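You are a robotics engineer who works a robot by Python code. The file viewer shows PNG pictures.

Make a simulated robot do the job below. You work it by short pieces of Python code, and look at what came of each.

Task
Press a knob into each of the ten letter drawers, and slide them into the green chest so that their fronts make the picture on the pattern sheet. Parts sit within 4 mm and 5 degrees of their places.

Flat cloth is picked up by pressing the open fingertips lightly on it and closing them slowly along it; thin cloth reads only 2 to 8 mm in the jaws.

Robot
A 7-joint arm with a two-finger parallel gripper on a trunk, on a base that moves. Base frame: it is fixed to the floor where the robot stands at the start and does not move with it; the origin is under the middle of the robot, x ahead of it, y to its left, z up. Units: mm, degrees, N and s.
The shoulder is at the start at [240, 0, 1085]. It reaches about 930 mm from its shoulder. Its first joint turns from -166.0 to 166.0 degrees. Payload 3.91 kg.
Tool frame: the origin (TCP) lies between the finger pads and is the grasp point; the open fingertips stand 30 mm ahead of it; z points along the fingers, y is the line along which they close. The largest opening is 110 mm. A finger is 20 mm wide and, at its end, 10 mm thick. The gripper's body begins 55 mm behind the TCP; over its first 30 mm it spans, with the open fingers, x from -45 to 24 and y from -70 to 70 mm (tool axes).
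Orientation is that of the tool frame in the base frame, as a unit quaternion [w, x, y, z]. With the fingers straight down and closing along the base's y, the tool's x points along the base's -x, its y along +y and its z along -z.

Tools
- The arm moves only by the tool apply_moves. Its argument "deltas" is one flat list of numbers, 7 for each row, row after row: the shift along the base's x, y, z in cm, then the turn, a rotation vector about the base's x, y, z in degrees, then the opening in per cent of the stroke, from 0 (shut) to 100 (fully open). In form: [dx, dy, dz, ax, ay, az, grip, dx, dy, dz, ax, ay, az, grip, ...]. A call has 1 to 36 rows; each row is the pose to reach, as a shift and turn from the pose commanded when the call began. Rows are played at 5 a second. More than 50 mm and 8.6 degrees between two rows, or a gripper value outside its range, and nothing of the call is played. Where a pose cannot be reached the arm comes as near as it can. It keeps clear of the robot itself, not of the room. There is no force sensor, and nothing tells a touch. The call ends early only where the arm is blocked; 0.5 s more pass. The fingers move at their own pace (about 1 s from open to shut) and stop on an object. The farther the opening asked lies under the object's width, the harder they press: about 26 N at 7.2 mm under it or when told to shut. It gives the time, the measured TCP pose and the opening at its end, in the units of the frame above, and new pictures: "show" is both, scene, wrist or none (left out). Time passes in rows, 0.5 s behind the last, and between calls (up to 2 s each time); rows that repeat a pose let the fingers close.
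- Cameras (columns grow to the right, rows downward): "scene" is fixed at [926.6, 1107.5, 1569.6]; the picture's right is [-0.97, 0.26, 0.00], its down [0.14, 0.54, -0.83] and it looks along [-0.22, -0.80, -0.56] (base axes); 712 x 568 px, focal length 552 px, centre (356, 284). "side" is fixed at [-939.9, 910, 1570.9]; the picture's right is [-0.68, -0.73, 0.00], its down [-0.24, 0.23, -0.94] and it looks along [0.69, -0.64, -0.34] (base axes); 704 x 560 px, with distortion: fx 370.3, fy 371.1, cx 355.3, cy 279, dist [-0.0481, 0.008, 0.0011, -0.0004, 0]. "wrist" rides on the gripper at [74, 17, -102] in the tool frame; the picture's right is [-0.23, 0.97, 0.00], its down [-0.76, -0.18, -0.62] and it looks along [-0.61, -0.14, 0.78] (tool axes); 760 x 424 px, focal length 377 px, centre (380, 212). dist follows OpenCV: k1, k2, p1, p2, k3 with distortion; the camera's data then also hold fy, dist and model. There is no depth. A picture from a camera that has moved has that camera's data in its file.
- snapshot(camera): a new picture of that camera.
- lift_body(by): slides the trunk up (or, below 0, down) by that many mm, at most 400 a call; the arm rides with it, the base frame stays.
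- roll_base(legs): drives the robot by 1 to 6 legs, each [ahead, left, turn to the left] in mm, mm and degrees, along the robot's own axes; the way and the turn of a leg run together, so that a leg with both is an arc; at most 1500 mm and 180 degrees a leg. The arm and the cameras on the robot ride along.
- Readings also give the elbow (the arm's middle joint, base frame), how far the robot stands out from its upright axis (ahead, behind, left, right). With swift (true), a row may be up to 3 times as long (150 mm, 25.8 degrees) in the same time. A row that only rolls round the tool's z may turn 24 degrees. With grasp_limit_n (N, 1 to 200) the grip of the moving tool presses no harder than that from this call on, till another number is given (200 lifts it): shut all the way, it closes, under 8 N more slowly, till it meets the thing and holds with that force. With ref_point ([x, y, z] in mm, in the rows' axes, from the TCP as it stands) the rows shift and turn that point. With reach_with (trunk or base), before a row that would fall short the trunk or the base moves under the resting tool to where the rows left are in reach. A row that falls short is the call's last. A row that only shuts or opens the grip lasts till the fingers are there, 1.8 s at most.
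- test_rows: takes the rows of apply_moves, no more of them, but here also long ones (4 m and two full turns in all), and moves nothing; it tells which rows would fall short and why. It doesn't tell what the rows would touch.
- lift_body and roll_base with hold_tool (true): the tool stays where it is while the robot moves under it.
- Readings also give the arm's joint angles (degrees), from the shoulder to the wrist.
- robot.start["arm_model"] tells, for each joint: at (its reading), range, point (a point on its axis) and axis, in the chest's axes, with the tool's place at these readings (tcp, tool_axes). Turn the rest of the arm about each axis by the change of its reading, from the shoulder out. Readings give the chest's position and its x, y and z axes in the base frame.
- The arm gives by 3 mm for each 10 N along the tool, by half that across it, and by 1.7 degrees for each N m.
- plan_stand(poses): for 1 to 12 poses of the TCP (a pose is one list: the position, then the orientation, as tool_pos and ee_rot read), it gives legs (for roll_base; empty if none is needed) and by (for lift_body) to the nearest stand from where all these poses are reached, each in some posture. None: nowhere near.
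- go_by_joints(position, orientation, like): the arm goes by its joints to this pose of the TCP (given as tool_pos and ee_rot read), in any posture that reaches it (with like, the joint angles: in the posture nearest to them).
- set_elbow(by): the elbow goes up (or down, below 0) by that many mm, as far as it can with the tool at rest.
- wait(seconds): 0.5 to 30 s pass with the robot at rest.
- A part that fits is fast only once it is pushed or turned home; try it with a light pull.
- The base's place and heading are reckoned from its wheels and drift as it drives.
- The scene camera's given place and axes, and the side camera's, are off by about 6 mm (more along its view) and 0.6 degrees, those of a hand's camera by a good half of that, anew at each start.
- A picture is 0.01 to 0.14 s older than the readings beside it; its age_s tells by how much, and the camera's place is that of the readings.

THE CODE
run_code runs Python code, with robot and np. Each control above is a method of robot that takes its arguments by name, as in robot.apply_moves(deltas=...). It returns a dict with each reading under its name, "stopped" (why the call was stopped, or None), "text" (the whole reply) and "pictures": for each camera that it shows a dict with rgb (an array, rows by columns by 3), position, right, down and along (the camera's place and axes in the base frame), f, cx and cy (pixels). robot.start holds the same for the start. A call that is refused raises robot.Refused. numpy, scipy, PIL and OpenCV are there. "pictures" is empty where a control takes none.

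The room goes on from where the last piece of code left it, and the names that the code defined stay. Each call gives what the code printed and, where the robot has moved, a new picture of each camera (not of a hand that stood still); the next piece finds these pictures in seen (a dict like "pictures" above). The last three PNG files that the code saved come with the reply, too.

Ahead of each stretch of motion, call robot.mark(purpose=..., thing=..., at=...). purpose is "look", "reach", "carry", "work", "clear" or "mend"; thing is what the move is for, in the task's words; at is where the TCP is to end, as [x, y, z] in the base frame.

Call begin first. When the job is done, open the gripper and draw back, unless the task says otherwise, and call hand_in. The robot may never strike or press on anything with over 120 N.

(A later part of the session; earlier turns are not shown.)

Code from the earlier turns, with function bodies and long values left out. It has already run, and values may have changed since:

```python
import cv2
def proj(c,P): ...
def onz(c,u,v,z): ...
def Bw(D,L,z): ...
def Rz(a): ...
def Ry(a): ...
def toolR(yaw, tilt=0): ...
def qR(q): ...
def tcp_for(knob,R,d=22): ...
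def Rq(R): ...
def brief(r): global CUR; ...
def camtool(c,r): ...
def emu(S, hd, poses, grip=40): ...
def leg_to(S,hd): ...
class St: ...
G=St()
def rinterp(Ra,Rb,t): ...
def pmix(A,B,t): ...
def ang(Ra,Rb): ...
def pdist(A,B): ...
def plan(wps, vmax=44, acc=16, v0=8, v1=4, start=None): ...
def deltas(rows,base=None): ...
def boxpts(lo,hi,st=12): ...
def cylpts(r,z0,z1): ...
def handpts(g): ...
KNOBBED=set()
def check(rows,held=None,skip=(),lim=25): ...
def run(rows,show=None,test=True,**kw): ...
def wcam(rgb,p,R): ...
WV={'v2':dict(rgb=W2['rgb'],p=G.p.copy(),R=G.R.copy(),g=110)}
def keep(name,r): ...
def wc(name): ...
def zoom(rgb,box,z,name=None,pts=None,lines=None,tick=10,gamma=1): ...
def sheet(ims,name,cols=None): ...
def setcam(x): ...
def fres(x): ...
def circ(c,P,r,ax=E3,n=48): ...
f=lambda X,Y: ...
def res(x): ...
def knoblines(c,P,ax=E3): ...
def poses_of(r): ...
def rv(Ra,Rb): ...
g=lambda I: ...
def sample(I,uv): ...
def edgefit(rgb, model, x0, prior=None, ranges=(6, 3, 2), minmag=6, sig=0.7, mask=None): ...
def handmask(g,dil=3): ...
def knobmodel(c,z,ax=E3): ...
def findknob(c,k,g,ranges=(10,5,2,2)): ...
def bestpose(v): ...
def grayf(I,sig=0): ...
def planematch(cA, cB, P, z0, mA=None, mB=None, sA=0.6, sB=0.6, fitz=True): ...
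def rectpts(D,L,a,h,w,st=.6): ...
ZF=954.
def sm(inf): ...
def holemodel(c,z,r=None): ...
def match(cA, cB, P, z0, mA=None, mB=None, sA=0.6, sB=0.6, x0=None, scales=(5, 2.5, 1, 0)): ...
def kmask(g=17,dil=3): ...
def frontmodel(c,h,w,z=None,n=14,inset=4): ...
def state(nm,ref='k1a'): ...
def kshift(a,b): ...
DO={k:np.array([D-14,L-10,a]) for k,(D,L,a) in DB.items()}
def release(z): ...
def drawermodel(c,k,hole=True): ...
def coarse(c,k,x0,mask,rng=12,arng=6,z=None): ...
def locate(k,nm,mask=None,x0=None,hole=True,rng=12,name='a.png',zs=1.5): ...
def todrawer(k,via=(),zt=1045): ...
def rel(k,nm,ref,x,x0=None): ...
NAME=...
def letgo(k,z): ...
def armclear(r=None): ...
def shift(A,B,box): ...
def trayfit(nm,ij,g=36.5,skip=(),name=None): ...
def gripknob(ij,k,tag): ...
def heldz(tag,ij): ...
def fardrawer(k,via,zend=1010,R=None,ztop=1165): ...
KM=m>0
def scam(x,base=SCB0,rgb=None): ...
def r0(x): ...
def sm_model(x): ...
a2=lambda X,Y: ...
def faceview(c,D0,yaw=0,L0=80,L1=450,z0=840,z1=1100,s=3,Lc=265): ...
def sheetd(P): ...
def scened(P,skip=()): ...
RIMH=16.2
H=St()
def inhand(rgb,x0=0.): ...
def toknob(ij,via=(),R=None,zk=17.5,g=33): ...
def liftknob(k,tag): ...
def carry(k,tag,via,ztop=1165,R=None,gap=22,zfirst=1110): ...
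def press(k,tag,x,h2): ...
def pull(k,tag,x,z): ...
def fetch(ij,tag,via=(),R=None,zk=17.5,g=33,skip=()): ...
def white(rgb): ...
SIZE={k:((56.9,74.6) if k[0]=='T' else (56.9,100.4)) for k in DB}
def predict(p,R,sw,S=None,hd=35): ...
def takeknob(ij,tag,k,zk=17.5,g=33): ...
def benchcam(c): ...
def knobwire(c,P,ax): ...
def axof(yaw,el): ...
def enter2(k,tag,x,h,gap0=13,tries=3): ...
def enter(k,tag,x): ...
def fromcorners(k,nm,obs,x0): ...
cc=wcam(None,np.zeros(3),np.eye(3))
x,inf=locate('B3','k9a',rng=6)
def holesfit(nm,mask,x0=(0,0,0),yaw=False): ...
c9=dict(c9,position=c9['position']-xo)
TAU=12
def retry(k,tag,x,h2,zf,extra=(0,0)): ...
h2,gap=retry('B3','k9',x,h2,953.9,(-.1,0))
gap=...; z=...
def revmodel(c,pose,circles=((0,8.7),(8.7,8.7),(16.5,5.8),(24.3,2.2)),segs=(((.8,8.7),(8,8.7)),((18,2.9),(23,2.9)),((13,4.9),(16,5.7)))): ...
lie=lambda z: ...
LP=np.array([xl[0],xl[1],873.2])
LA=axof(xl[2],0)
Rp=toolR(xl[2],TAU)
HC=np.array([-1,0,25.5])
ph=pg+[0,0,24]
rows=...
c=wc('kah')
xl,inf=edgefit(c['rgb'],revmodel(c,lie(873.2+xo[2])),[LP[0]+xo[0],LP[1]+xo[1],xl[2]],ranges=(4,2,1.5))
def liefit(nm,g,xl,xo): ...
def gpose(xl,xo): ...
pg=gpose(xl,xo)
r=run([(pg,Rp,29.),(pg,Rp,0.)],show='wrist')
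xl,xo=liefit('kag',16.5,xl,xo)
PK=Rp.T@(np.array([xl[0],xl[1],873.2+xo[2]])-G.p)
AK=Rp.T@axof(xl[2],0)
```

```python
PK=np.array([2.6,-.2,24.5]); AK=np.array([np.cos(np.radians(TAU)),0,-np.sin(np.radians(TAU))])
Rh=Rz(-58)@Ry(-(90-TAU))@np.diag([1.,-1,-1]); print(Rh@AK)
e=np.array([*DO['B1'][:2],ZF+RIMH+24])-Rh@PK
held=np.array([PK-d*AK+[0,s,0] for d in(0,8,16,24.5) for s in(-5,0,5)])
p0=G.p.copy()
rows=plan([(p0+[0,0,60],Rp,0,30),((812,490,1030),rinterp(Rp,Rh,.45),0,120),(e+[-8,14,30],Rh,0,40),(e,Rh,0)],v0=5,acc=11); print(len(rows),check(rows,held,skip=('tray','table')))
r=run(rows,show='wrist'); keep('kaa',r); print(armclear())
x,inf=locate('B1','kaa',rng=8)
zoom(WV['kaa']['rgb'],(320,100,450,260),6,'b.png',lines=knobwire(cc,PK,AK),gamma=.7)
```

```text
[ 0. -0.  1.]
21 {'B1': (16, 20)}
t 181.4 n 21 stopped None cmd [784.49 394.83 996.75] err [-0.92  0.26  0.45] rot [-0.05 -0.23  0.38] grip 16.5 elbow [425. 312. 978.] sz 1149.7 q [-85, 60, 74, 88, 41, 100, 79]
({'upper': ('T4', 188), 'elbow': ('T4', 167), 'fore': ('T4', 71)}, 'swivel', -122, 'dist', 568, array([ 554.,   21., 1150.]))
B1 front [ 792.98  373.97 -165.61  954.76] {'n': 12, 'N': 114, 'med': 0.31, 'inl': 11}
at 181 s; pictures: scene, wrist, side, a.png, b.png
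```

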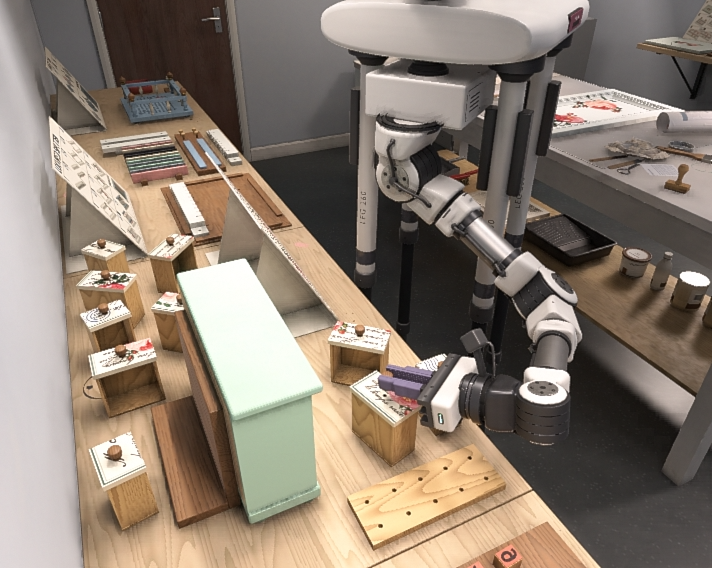

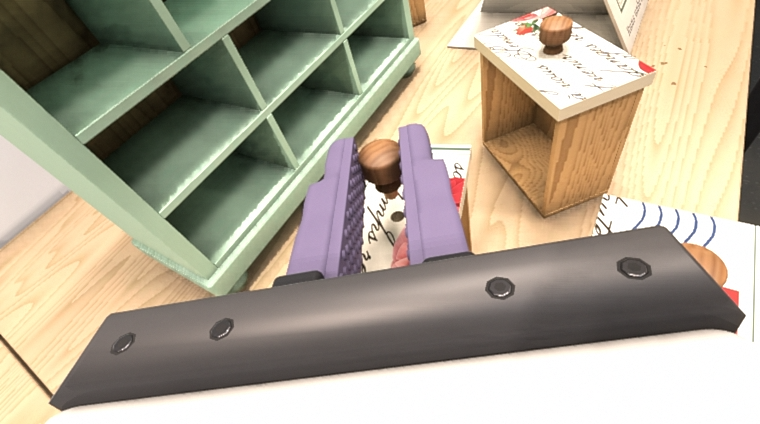

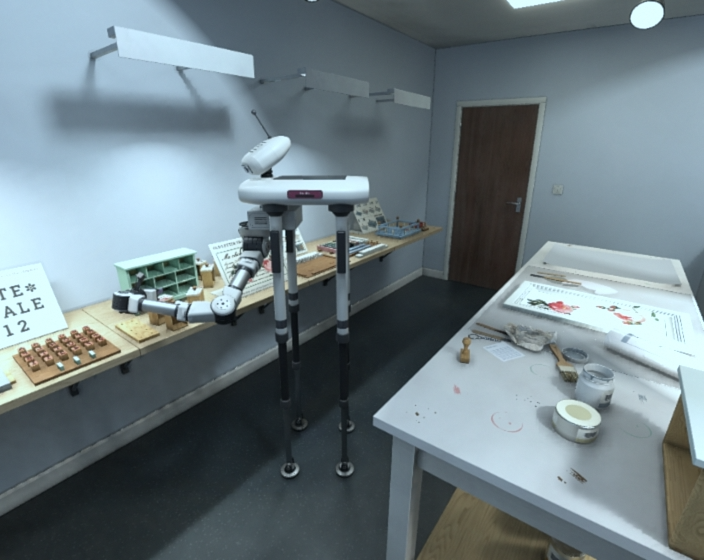

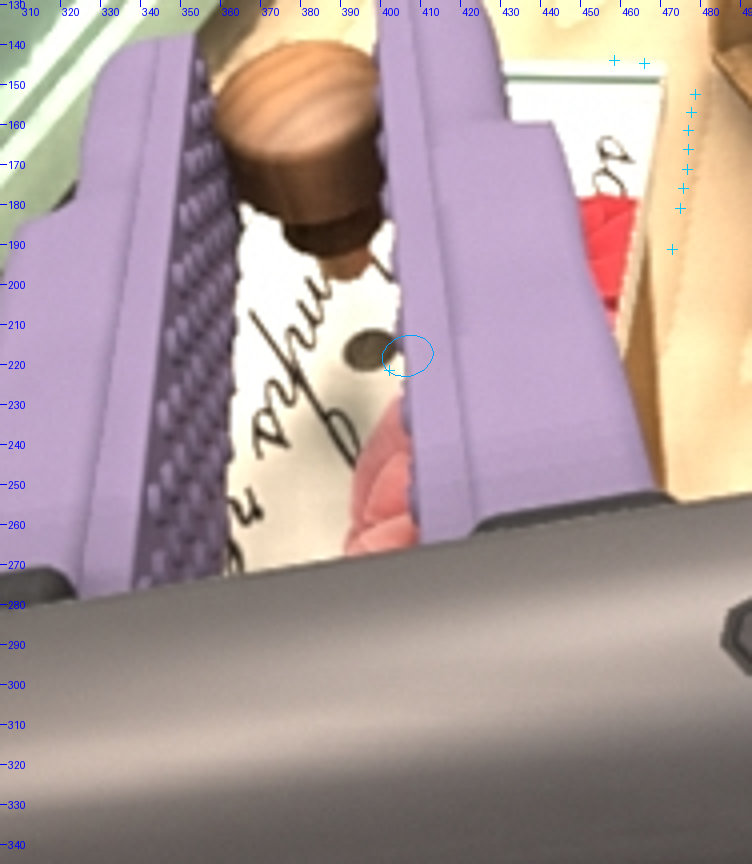

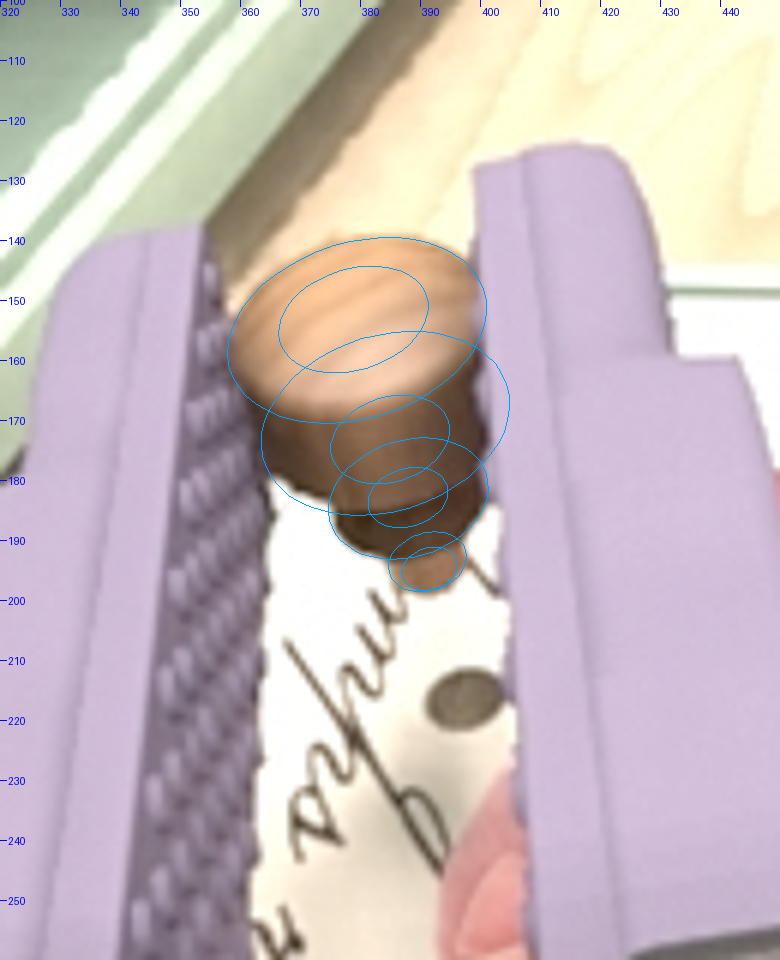

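```python
c=wc('kaa')
m=KM.copy().astype(np.uint8); cv2.circle(m,(556,35),22,0,-1)
x0=fromcorners('M2','kaa',[((1,1),(559,111)),((1,-1),(476,36)),((-1,1),(654.5,70.5))],np.r_[DO['M2'],ZF])
xm,inf=locate('M2','kaa',x0=x0,hole=False,mask=m>0,zs=3)
zz=xm[3]
hh,inf=edgefit(c['rgb'],holemodel(c,zz,3.0),onz(c,397.4,216.4,zz)[:2],ranges=(2,1.5),mask=handmask(16.5,1)); print('hole',hh,sm(inf),'peg',G.p+G.R@PK)
for z_ in(zz-2,zz,zz+2): print(z_,np.linalg.norm(onz(c,472,144,z_)-onz(c,397.4,216.4,z_)),np.hypot(*SIZE['B1'])/2)
```

```text
corners [765.47 221.19  46.25 950.19] 1.8
M2 front [764.44 228.03  46.72 955.05] {'n': 77, 'N': 84, 'med': 0.09, 'inl': 74}
hole [797.46 374.91] {'n': 30, 'N': 30, 'med': 0.26, 'inl': 30} peg [797.65 374.15 994.2 ]
953.0502443361785 58.64063563482333 57.701321475335384
955.0502443361785 57.7975200935575 57.701321475335384
957.0502443361785 56.95440455229169 57.701321475335384
at 181 s; pictures: a.png
```

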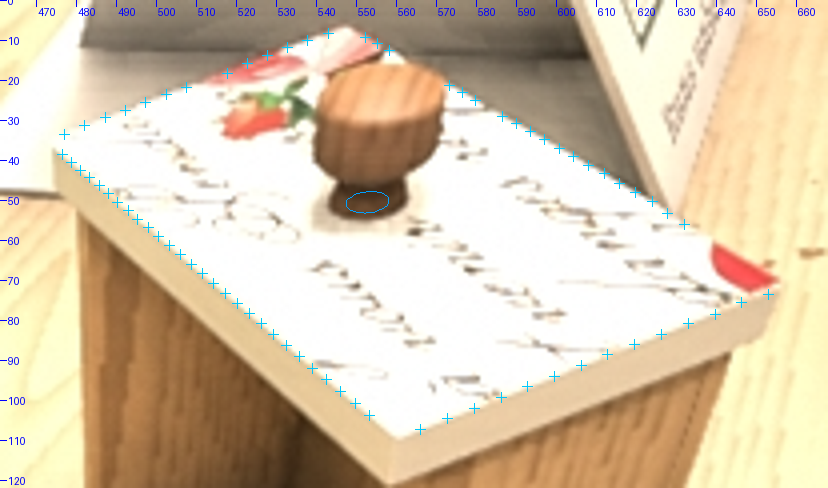

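```python
m=handmask(17).astype(np.uint8); cv2.ellipse(m,(382,168),(27,36),0,0,360,0,-1); KM2=m>0
m2=KM2.copy().astype(np.uint8); cv2.circle(m2,(556,40),40,0,-1)
H.off=Rh@PK; h=np.array([hh[0],hh[1],zz]); q=h+[0,0,RIMH]-H.off
def relB(nm,x0=None):
    d,e,n,T=match(wc('kaa'),wc(nm),rectpts(*xm[:3],53,96),zz,m2>0,KM2,x0=x0,scales=(2.5,1,0))
    d2,e2,n2,T2=match(wc('kaa'),wc(nm),rectpts(hh[0],hh[1],-165.8,53,96),zz,KM2,KM2,x0=np.r_[d[:3],0],scales=(1,0))
    h=T2([hh[0],hh[1],zz]); P=G.p+H.off; print(' M2',d,e,' B1',d2,e2,n2,' off',h[:2]-P[:2],'gap',P[2]-h[2]-RIMH); return h,P[2]-h[2]-RIMH
r=run([(q+[0,0,z],Rh,0) for z in (19,14,11,10)],show='wrist'); keep('kab',r)
h,gap=relB('kab')
zoom(WV['kab']['rgb'],(350,150,430,230),10,'a.png',lines=[circ(wc('kab'),np.r_[(G.p+H.off)[:2],h[2]],3)],gamma=.7)
```

```text
t 182.5 n 4 stopped None cmd [784.3  395.59 983.8 ] err [-1.26 -0.1   1.3 ] rot [-0.05 -0.14  0.65] grip 16.5 elbow [426. 308. 973.] sz 1149.6 q [-85, 59, 75, 87, 43, 100, 80]
 M2 [-0.27  0.46  1.38 -0.23] 0.33  B1 [ 1.61 -1.26 -0.86  1.86] 0.75 906  off [ 1.62 -1.26] gap 10.85993598906639
at 183 s; pictures: scene, wrist, side, a.png
```

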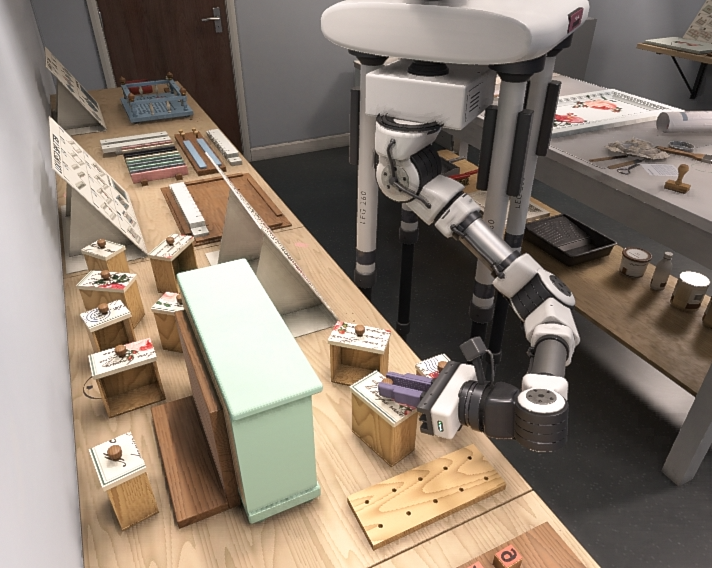

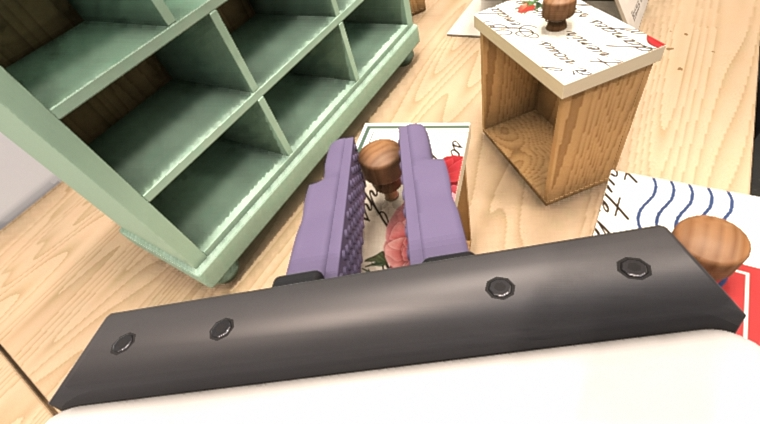

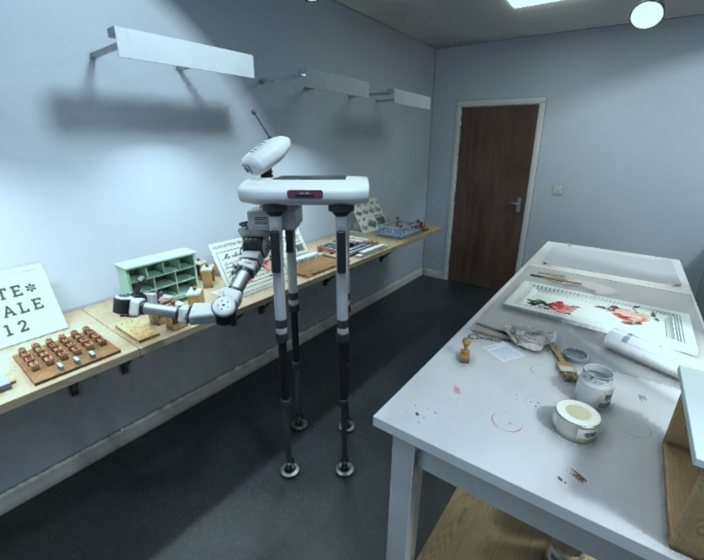

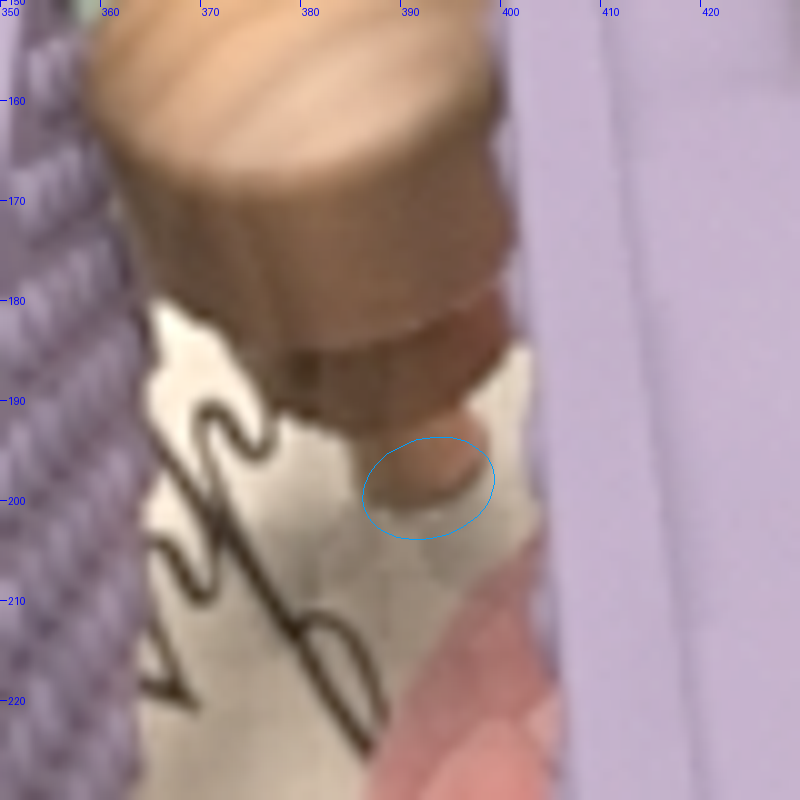

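```python
c=wc('kab')
x0=fromcorners('B1','kab',[((1,1),(470.5,124)),((-1,1),(362,123.2)),((0,0),(391.4,196.1))],np.r_[DO['B1'],ZF])
xb,inf=locate('B1','kab',x0=x0,hole=False,mask=KM2,zs=3)
m=KM2.copy().astype(np.uint8); cv2.circle(m,(560,12),22,0,-1)
xm2,inf=locate('M2','kab',x0=xm+[0,0,0,1],hole=False,mask=m>0,zs=3,name=None)
P=G.p+H.off
for z_ in(954,955,956,957): print(z_,onz(c,391.4,196.1,z_)[:2]-P[:2],'tip gap',P[2]-24.2-z_)
```

```text
corners [ 797.73  375.51 -166.1   956.03] 1.4
B1 front [ 798.22  373.57 -166.19  954.75] {'n': 19, 'N': 84, 'med': 0.07, 'inl': 19}
M2 front [764.26 227.76  46.6  956.  ] {'n': 61, 'N': 84, 'med': 0.05, 'inl': 61}
954 [ 1.5  -1.35] tip gap 3.05024433617848
955 [ 0.9  -0.65] tip gap 2.05024433617848
956 [0.3  0.05] tip gap 1.05024433617848
957 [-0.3   0.75] tip gap 0.0502443361784799
at 183 s; pictures: a.png
```

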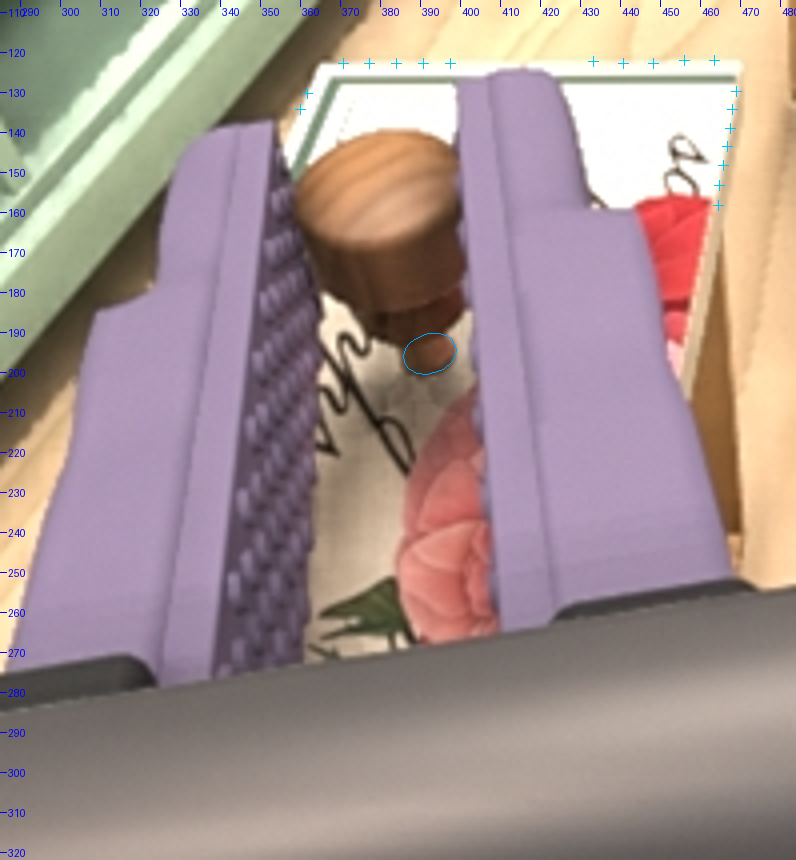

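```python
robot.mark(purpose='work',thing='press the knob into the drawer '+NAME['B1'],at=Bw(*q).tolist())
q=G.p+[.6,-.35,0]; q[2]=955.4+RIMH-H.off[2]
r=run([(q+[0,0,z],Rh,0) for z in (8,6.3,4.4,2.5)],show='wrist'); keep('kac',r)
def hB1(nm,dz=0):
    xb2,inf=locate('B1',nm,x0=xb+[0,0,0,dz],hole=False,mask=KM2,zs=3,name=None)
    m=KM2.copy().astype(np.uint8); cv2.circle(m,(562,0),26,0,-1)
    d,e,n,T=match(wc('kab'),wc(nm),rectpts(*xm2[:3],53,96),956,m>0,KM2,x0=[0,0,dz,0],scales=(2.5,1,0)); print(' M2 shift',d,e,' gap',(G.p+H.off)[2]-RIMH-955.4-d[2]); return d
d=hB1('kac')
sheet([zoom(WV[n]['rgb'],(350,130,430,230),7,gamma=.7) for n in('kab','kac')],'a.png')
```

```text
t 183.6 n 4 stopped None cmd [784.9  395.24 976.65] err [-1.19 -1.6   3.15] rot [-0.21 -0.51  0.52] grip 16.5 elbow [428. 307. 971.] sz 1149.9 q [-85, 59, 75, 87, 43, 101, 81]
B1 front [ 800.74  368.05 -166.11  950.78] {'n': 13, 'N': 84, 'med': 0.07, 'inl': 12}
 M2 shift [ 0.97  0.53 -3.74  0.42] 0.2  gap 6.2370234729318295
at 184 s; pictures: scene, wrist, side, a.png
```

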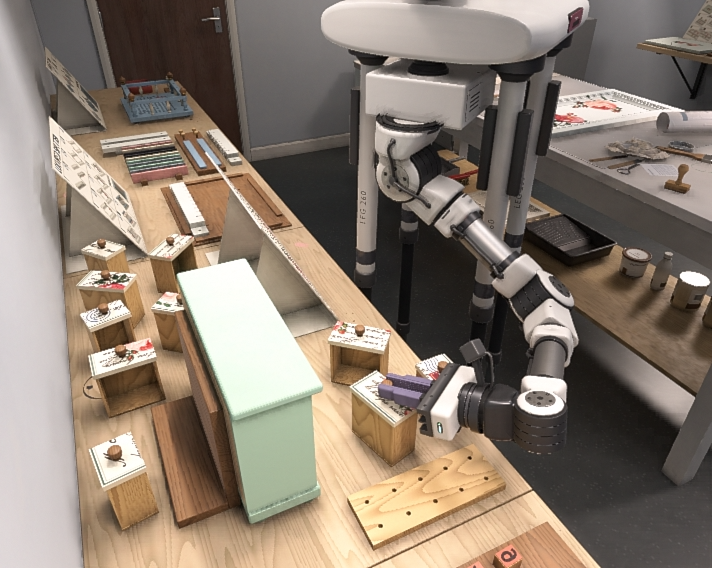

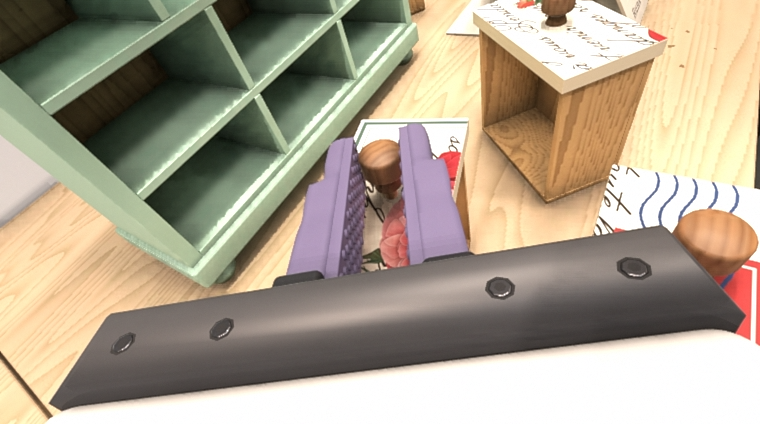

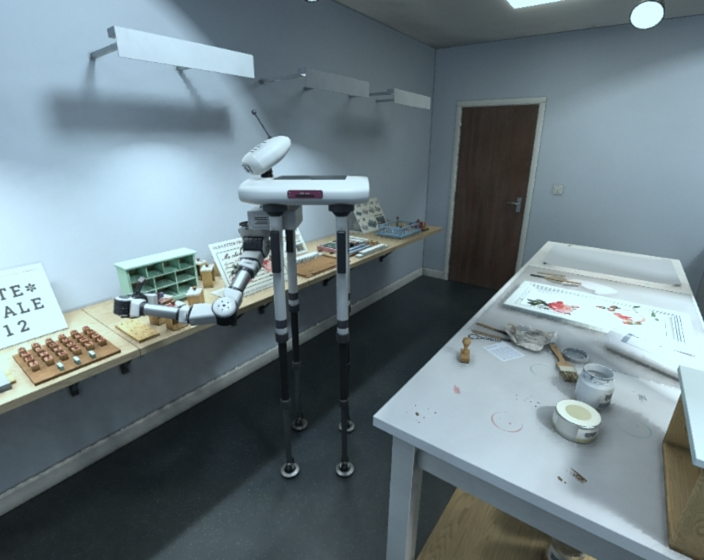

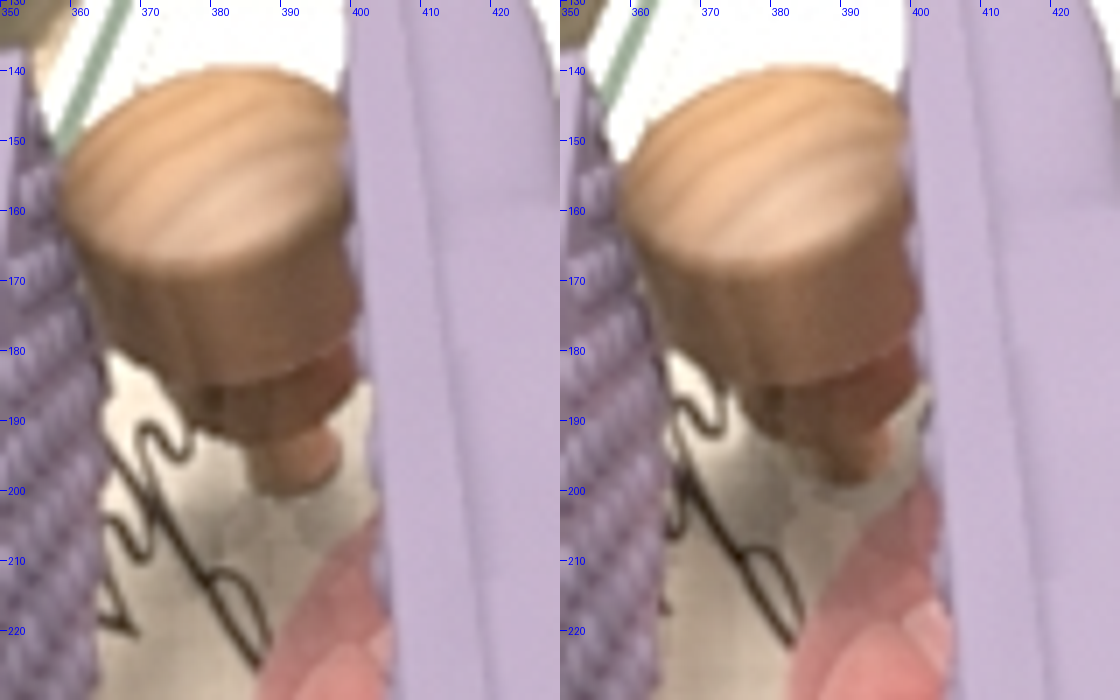

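```python
def pshift(a,b,box,mask=None):
    A=grayf(WV[a]['rgb'],.6).astype(np.float32);B=grayf(WV[b]['rgb'],.6).astype(np.float32)
    res=cv2.matchTemplate(cv2.resize(B[box[1]-12:box[3]+12,box[0]-8:box[2]+8],None,fx=4,fy=4,interpolation=cv2.INTER_CUBIC),cv2.resize(A[box[1]:box[3],box[0]:box[2]],None,fx=4,fy=4,interpolation=cv2.INTER_CUBIC),cv2.TM_CCOEFF_NORMED)
    j=np.unravel_index(res.argmax(),res.shape); return np.array([j[1]/4-8,j[0]/4-12]),res.max()
s_,qq=pshift('kab','kac',(370,204,398,232)); print(s_,qq)
c=wc('kac'); zt=(G.p+H.off)[2]-24.3
tip=proj(cc,PK-24.3*AK); o=(onz(c,*(np.array([391.4,196.1])+s_),zt)-onz(c,*tip,zt))[:2]; print(tip,o)
robot.mark(purpose='mend',thing='line the peg up with the hole again',at=Bw(*G.p).tolist())
q[:2]=G.p[:2]+.85*o
r=run([(np.array([G.p[0],G.p[1],q[2]+8.5]),Rh,0),(q+[0,0,9],Rh,0),(q+[0,0,7.8],Rh,0)],show='wrist'); keep('kae',r)
s_,qq=pshift('kab','kae',(370,204,398,232)); d=hB1('kae'); c=wc('kae')
gap=(G.p+H.off)[2]-RIMH-955.4-d[2]-6.4; zt=(G.p+H.off)[2]-24.3-gap
print(s_,qq,'tip gap',gap,'off',onz(c,*(np.array([391.4,196.1])+s_),zt)[:2]-(G.p+H.off)[:2])
sheet([zoom(WV[n]['rgb'],(350,130,430,230),7,gamma=.7) for n in('kac','kae')],'a.png')
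```

```text
[-4.  -3.5] 0.9493915
[391.61 194.78] [ 2.46 -0.55]
t 184.5 n 3 stopped None cmd [786.99 394.77 981.95] err [-0.67 -0.81  0.55] rot [-0.03 -0.24  0.53] grip 16.5 elbow [429. 310. 973.] sz 1149.6 q [-85, 59, 75, 87, 43, 100, 80]
B1 front [ 797.68  374.34 -165.98  954.81] {'n': 21, 'N': 84, 'med': 0.14, 'inl': 19}
 M2 shift [-0.31  0.87  0.1   0.07] 0.2  gap 7.704778402530974
[3.5  2.25] 0.91092265 tip gap 1.3047784025309737 off [-1.63  0.48]
at 185 s; pictures: scene, wrist, side, a.png
```

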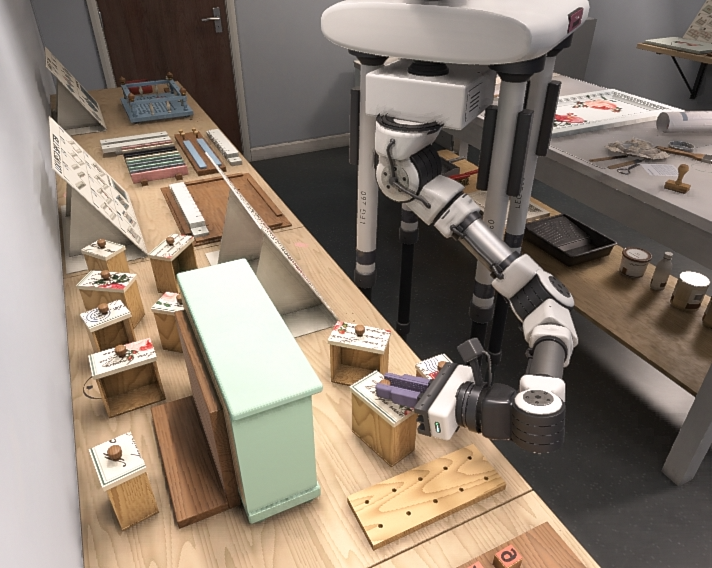

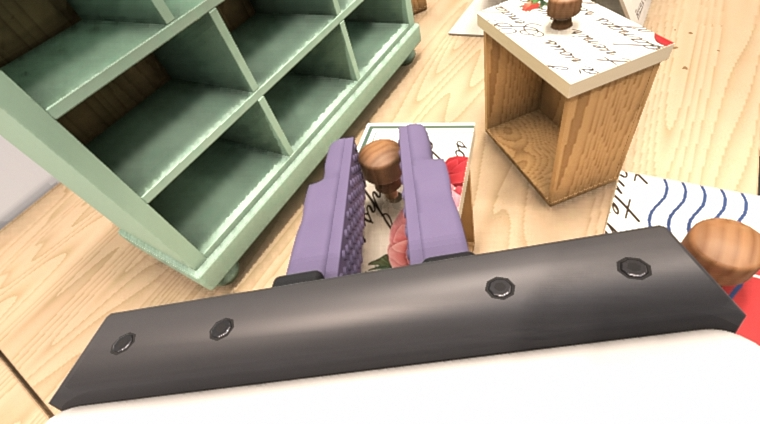

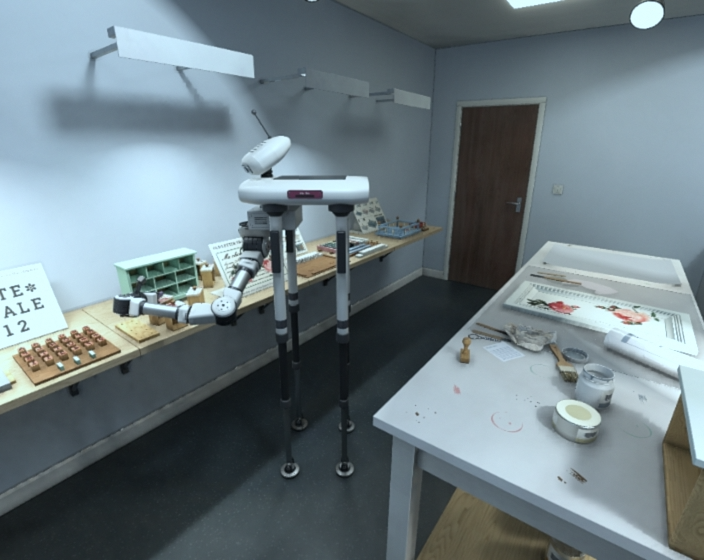

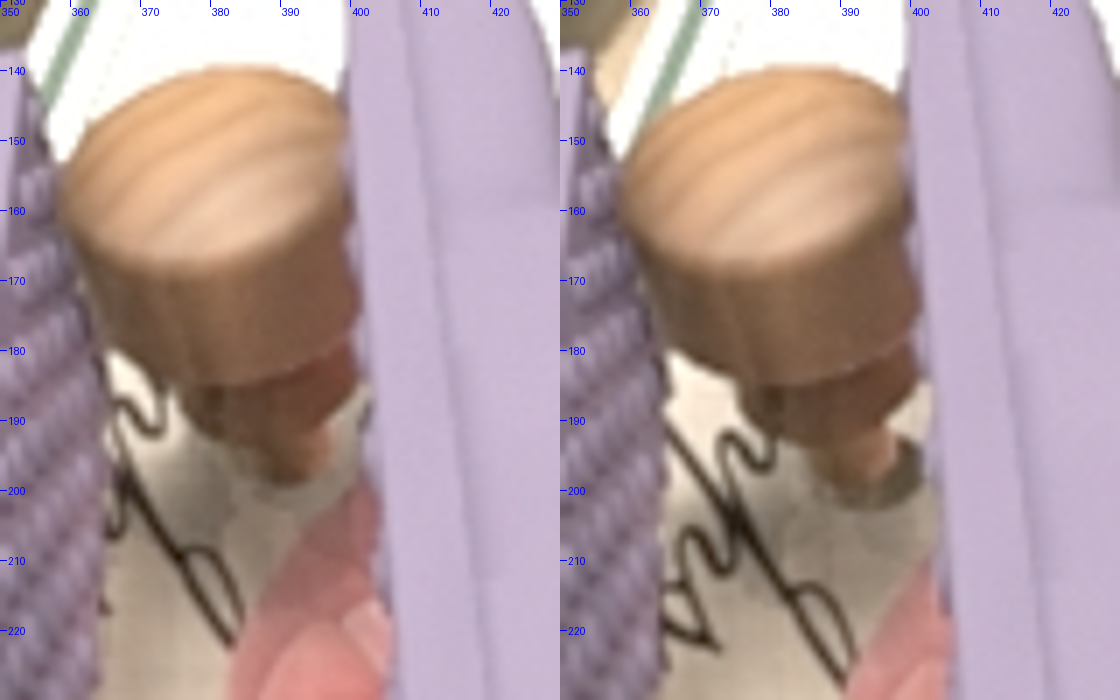

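```python
robot.mark(purpose='work',thing='press the knob into the drawer '+NAME['B1'],at=Bw(*q).tolist())
q[:2]=[785.5,395.2]
r=run([(q+[0,0,z],Rh,0) for z in (7.3,6,4.8,3.6)],show='wrist'); keep('kaf',r)
s_,qq=pshift('kab','kaf',(370,204,398,232)); d=hB1('kaf'); print(s_,qq)
sheet([zoom(WV[n]['rgb'],(350,130,430,230),7,gamma=.7) for n in('kae','kaf')],'a.png')
```

```text
t 185.8 n 4 stopped None cmd [785.5  395.2  977.75] err [-0.14  0.16 -1.15] rot [-0.11 -0.19  0.46] grip 16.5 elbow [426. 308. 969.] sz 1149.6 q [-85, 58, 75, 87, 43, 100, 81]
B1 front [ 797.41  375.58 -166.57  954.43] {'n': 22, 'N': 84, 'med': 0.15, 'inl': 21}
 M2 shift [-0.06  1.3  -0.44  0.17] 0.19  gap 4.04275654063556
[-1.75 -2.75] 0.9122366
at 186 s; pictures: scene, wrist, side, a.png
```

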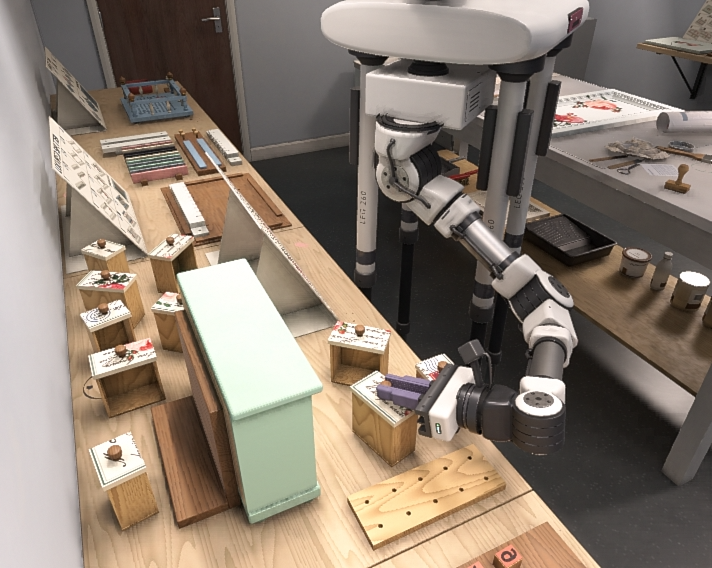

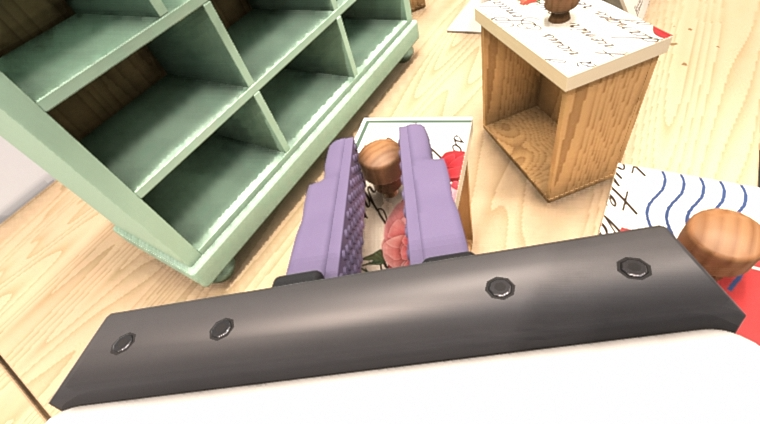

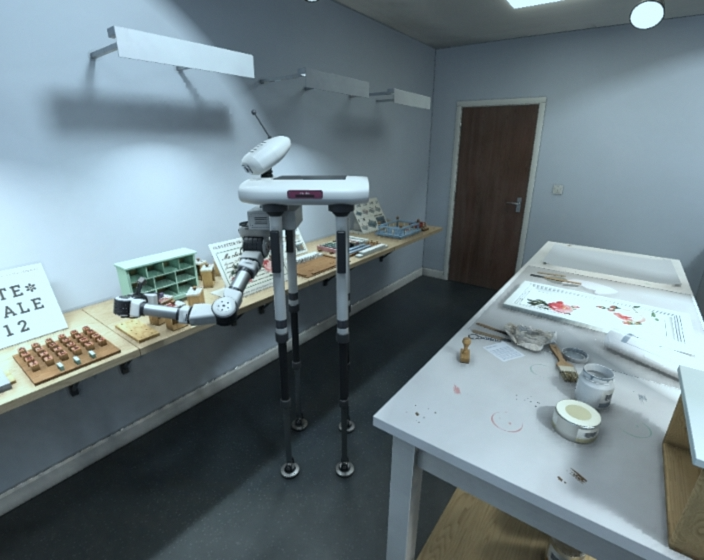

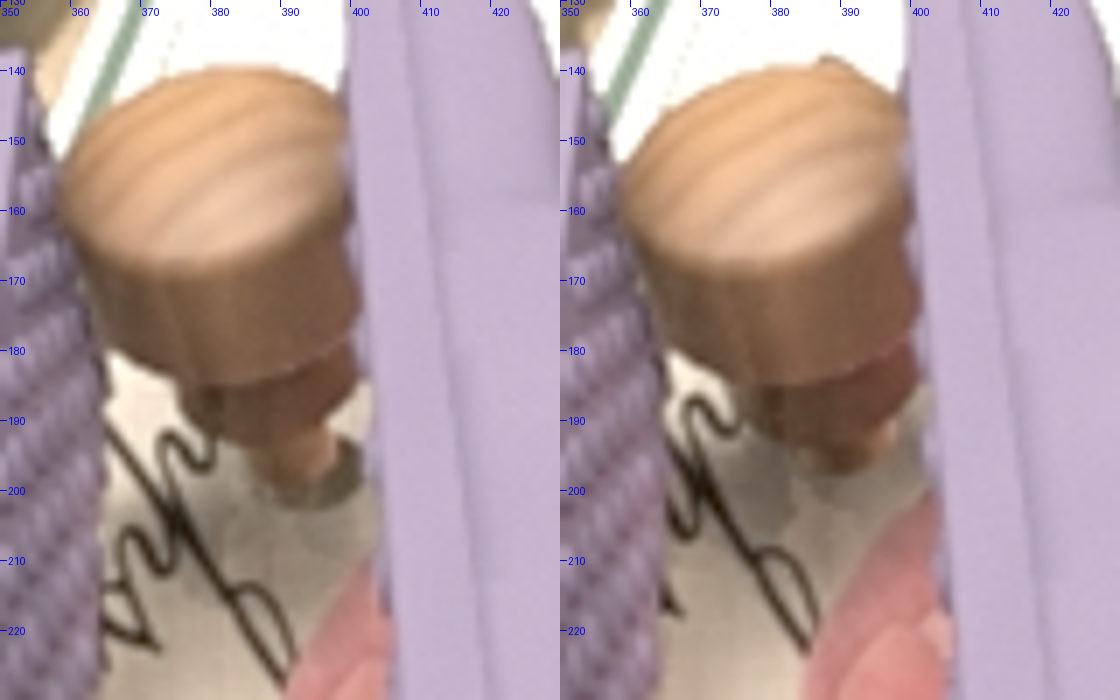

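```python
r=run([(q+[0,0,z],Rh,0) for z in (1.5,-.5,-2.5,-4.4)],show='wrist'); keep('kap',r)
def M2shift(nm,dz):
    m=KM2.copy().astype(np.uint8); cv2.circle(m,(562,0),30,0,-1)
    d,e,n,T=match(wc('kab'),wc(nm),rectpts(*xm2[:3],53,96),956,m>0,m>0,x0=[0,1,dz,0],scales=(2.5,1,0)); print(' M2 shift',d,e,' gap',(G.p+H.off)[2]-RIMH-955.4-d[2]); return d
M2shift('kap',-3); print(pshift('kab','kap',(370,210,398,238)))
r=run([(q+[0,0,z],Rh,0) for z in (-2,.5,2)],show='wrist'); keep('kaq',r)
M2shift('kaq',0); print(pshift('kap','kaq',(370,204,398,232)))
sheet([zoom(WV[n]['rgb'],(350,100,480,230),4,gamma=.7) for n in('kaf','kap','kaq')],'a.png')
```

```text
t 186.8 n 4 stopped None cmd [785.5  395.2  969.75] err [-0.93  0.31  3.45] rot [-0.17 -0.45  0.55] grip 16.5 elbow [430. 305. 966.] sz 1149.8 q [-85, 58, 75, 86, 44, 101, 82]
 M2 shift [-0.08  1.1  -3.21  0.41] 0.31  gap -1.1886295310076624
(array([ -4.5, -11. ]), np.float32(0.8890742))
t 187.7 n 3 stopped None cmd [785.5  395.2  976.15] err [-1.76 -0.35 -0.35] rot [-0.07 -0.11  0.29] grip 16.5 elbow [426. 306. 972.] sz 1150.1 q [-85, 58, 75, 87, 44, 101, 81]
 M2 shift [ 0.74  0.96  0.74 -0.04] 0.29  gap 1.2578707342665176
(array([-0.5 , -1.25]), np.float32(0.9914086))
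at 188 s; pictures: scene, wrist, side, a.png
```

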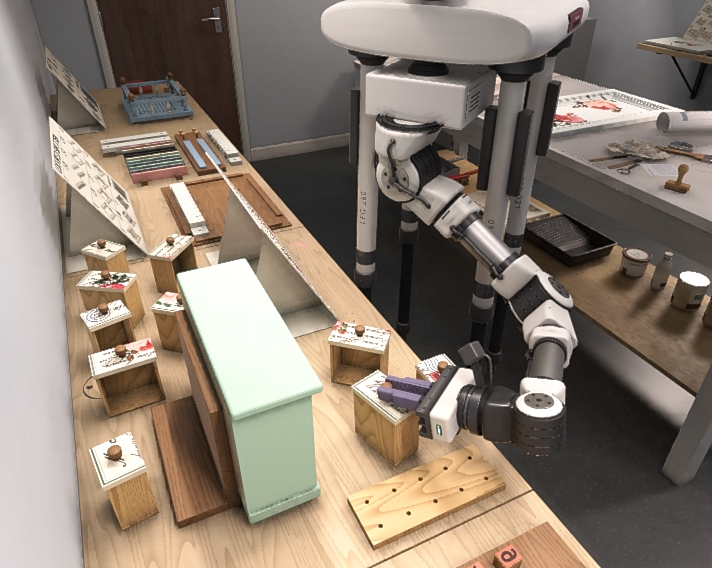

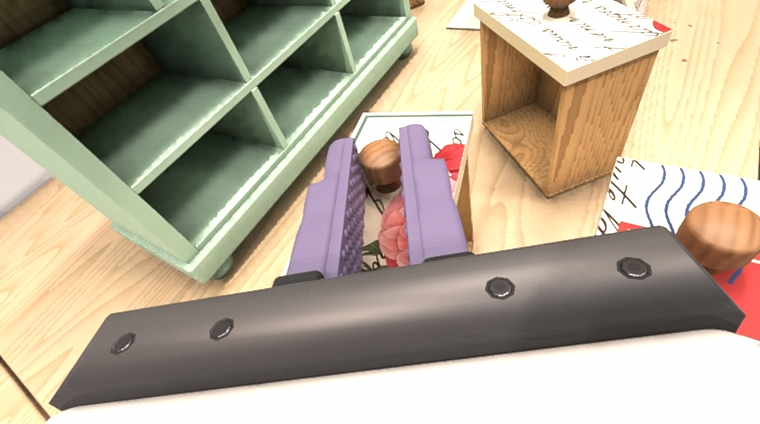

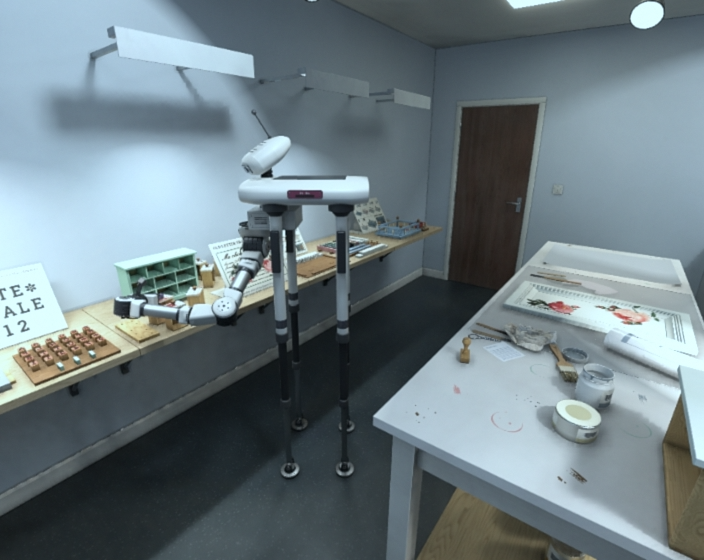

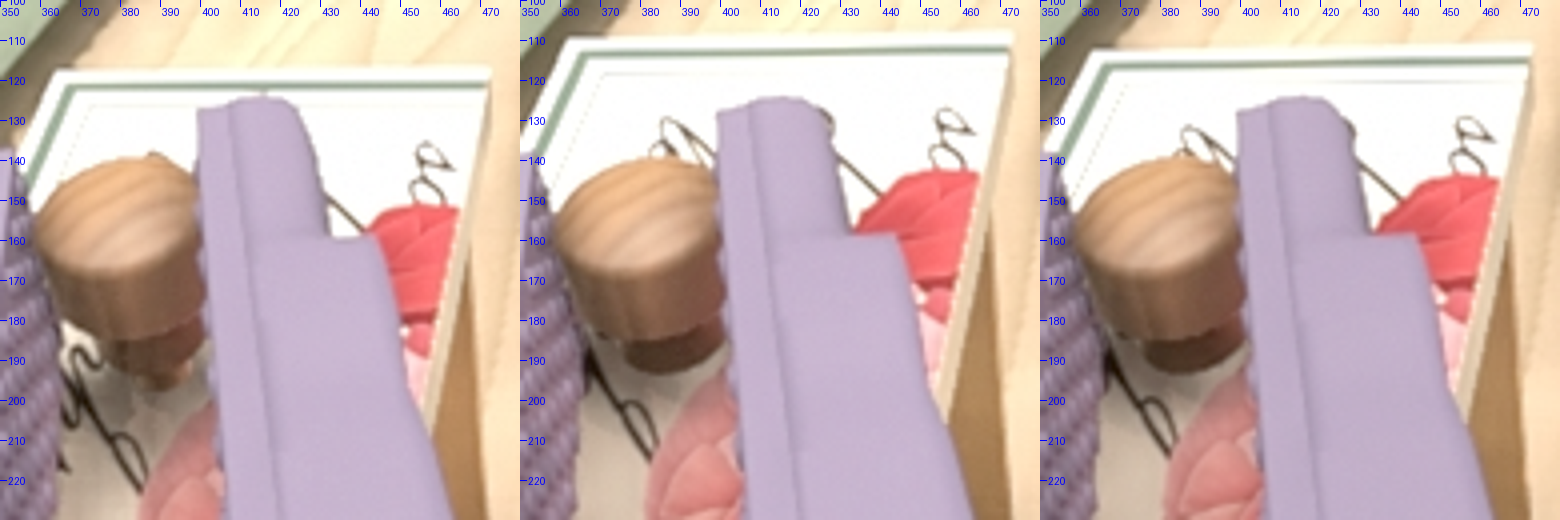

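```python
KNOBBED.add('B1')
letgo('B1',q[2]-1.5)
zoom(WV['kaa']['rgb'],(465,20,665,225),5.5,'a.png',gamma=.8)
zoom(WV['k9a']['rgb'],(270,0,520,100),6,'b.png',gamma=.8)
zoom(WV['k1b']['rgb'],(120,0,450,240),4.5,'c.png',gamma=.8)
```

```text
t 188.6 n 2 stopped None cmd [785.5  395.2  972.65] err [-2.44 -0.73 -0.35] rot [ 0.   -0.16  0.35] grip 36.2 elbow [431. 304. 966.] sz 1150.1 q [-85, 58, 75, 86, 44, 101, 81]
at 189 s; pictures: scene, wrist, side, a.png, b.png, c.png
```

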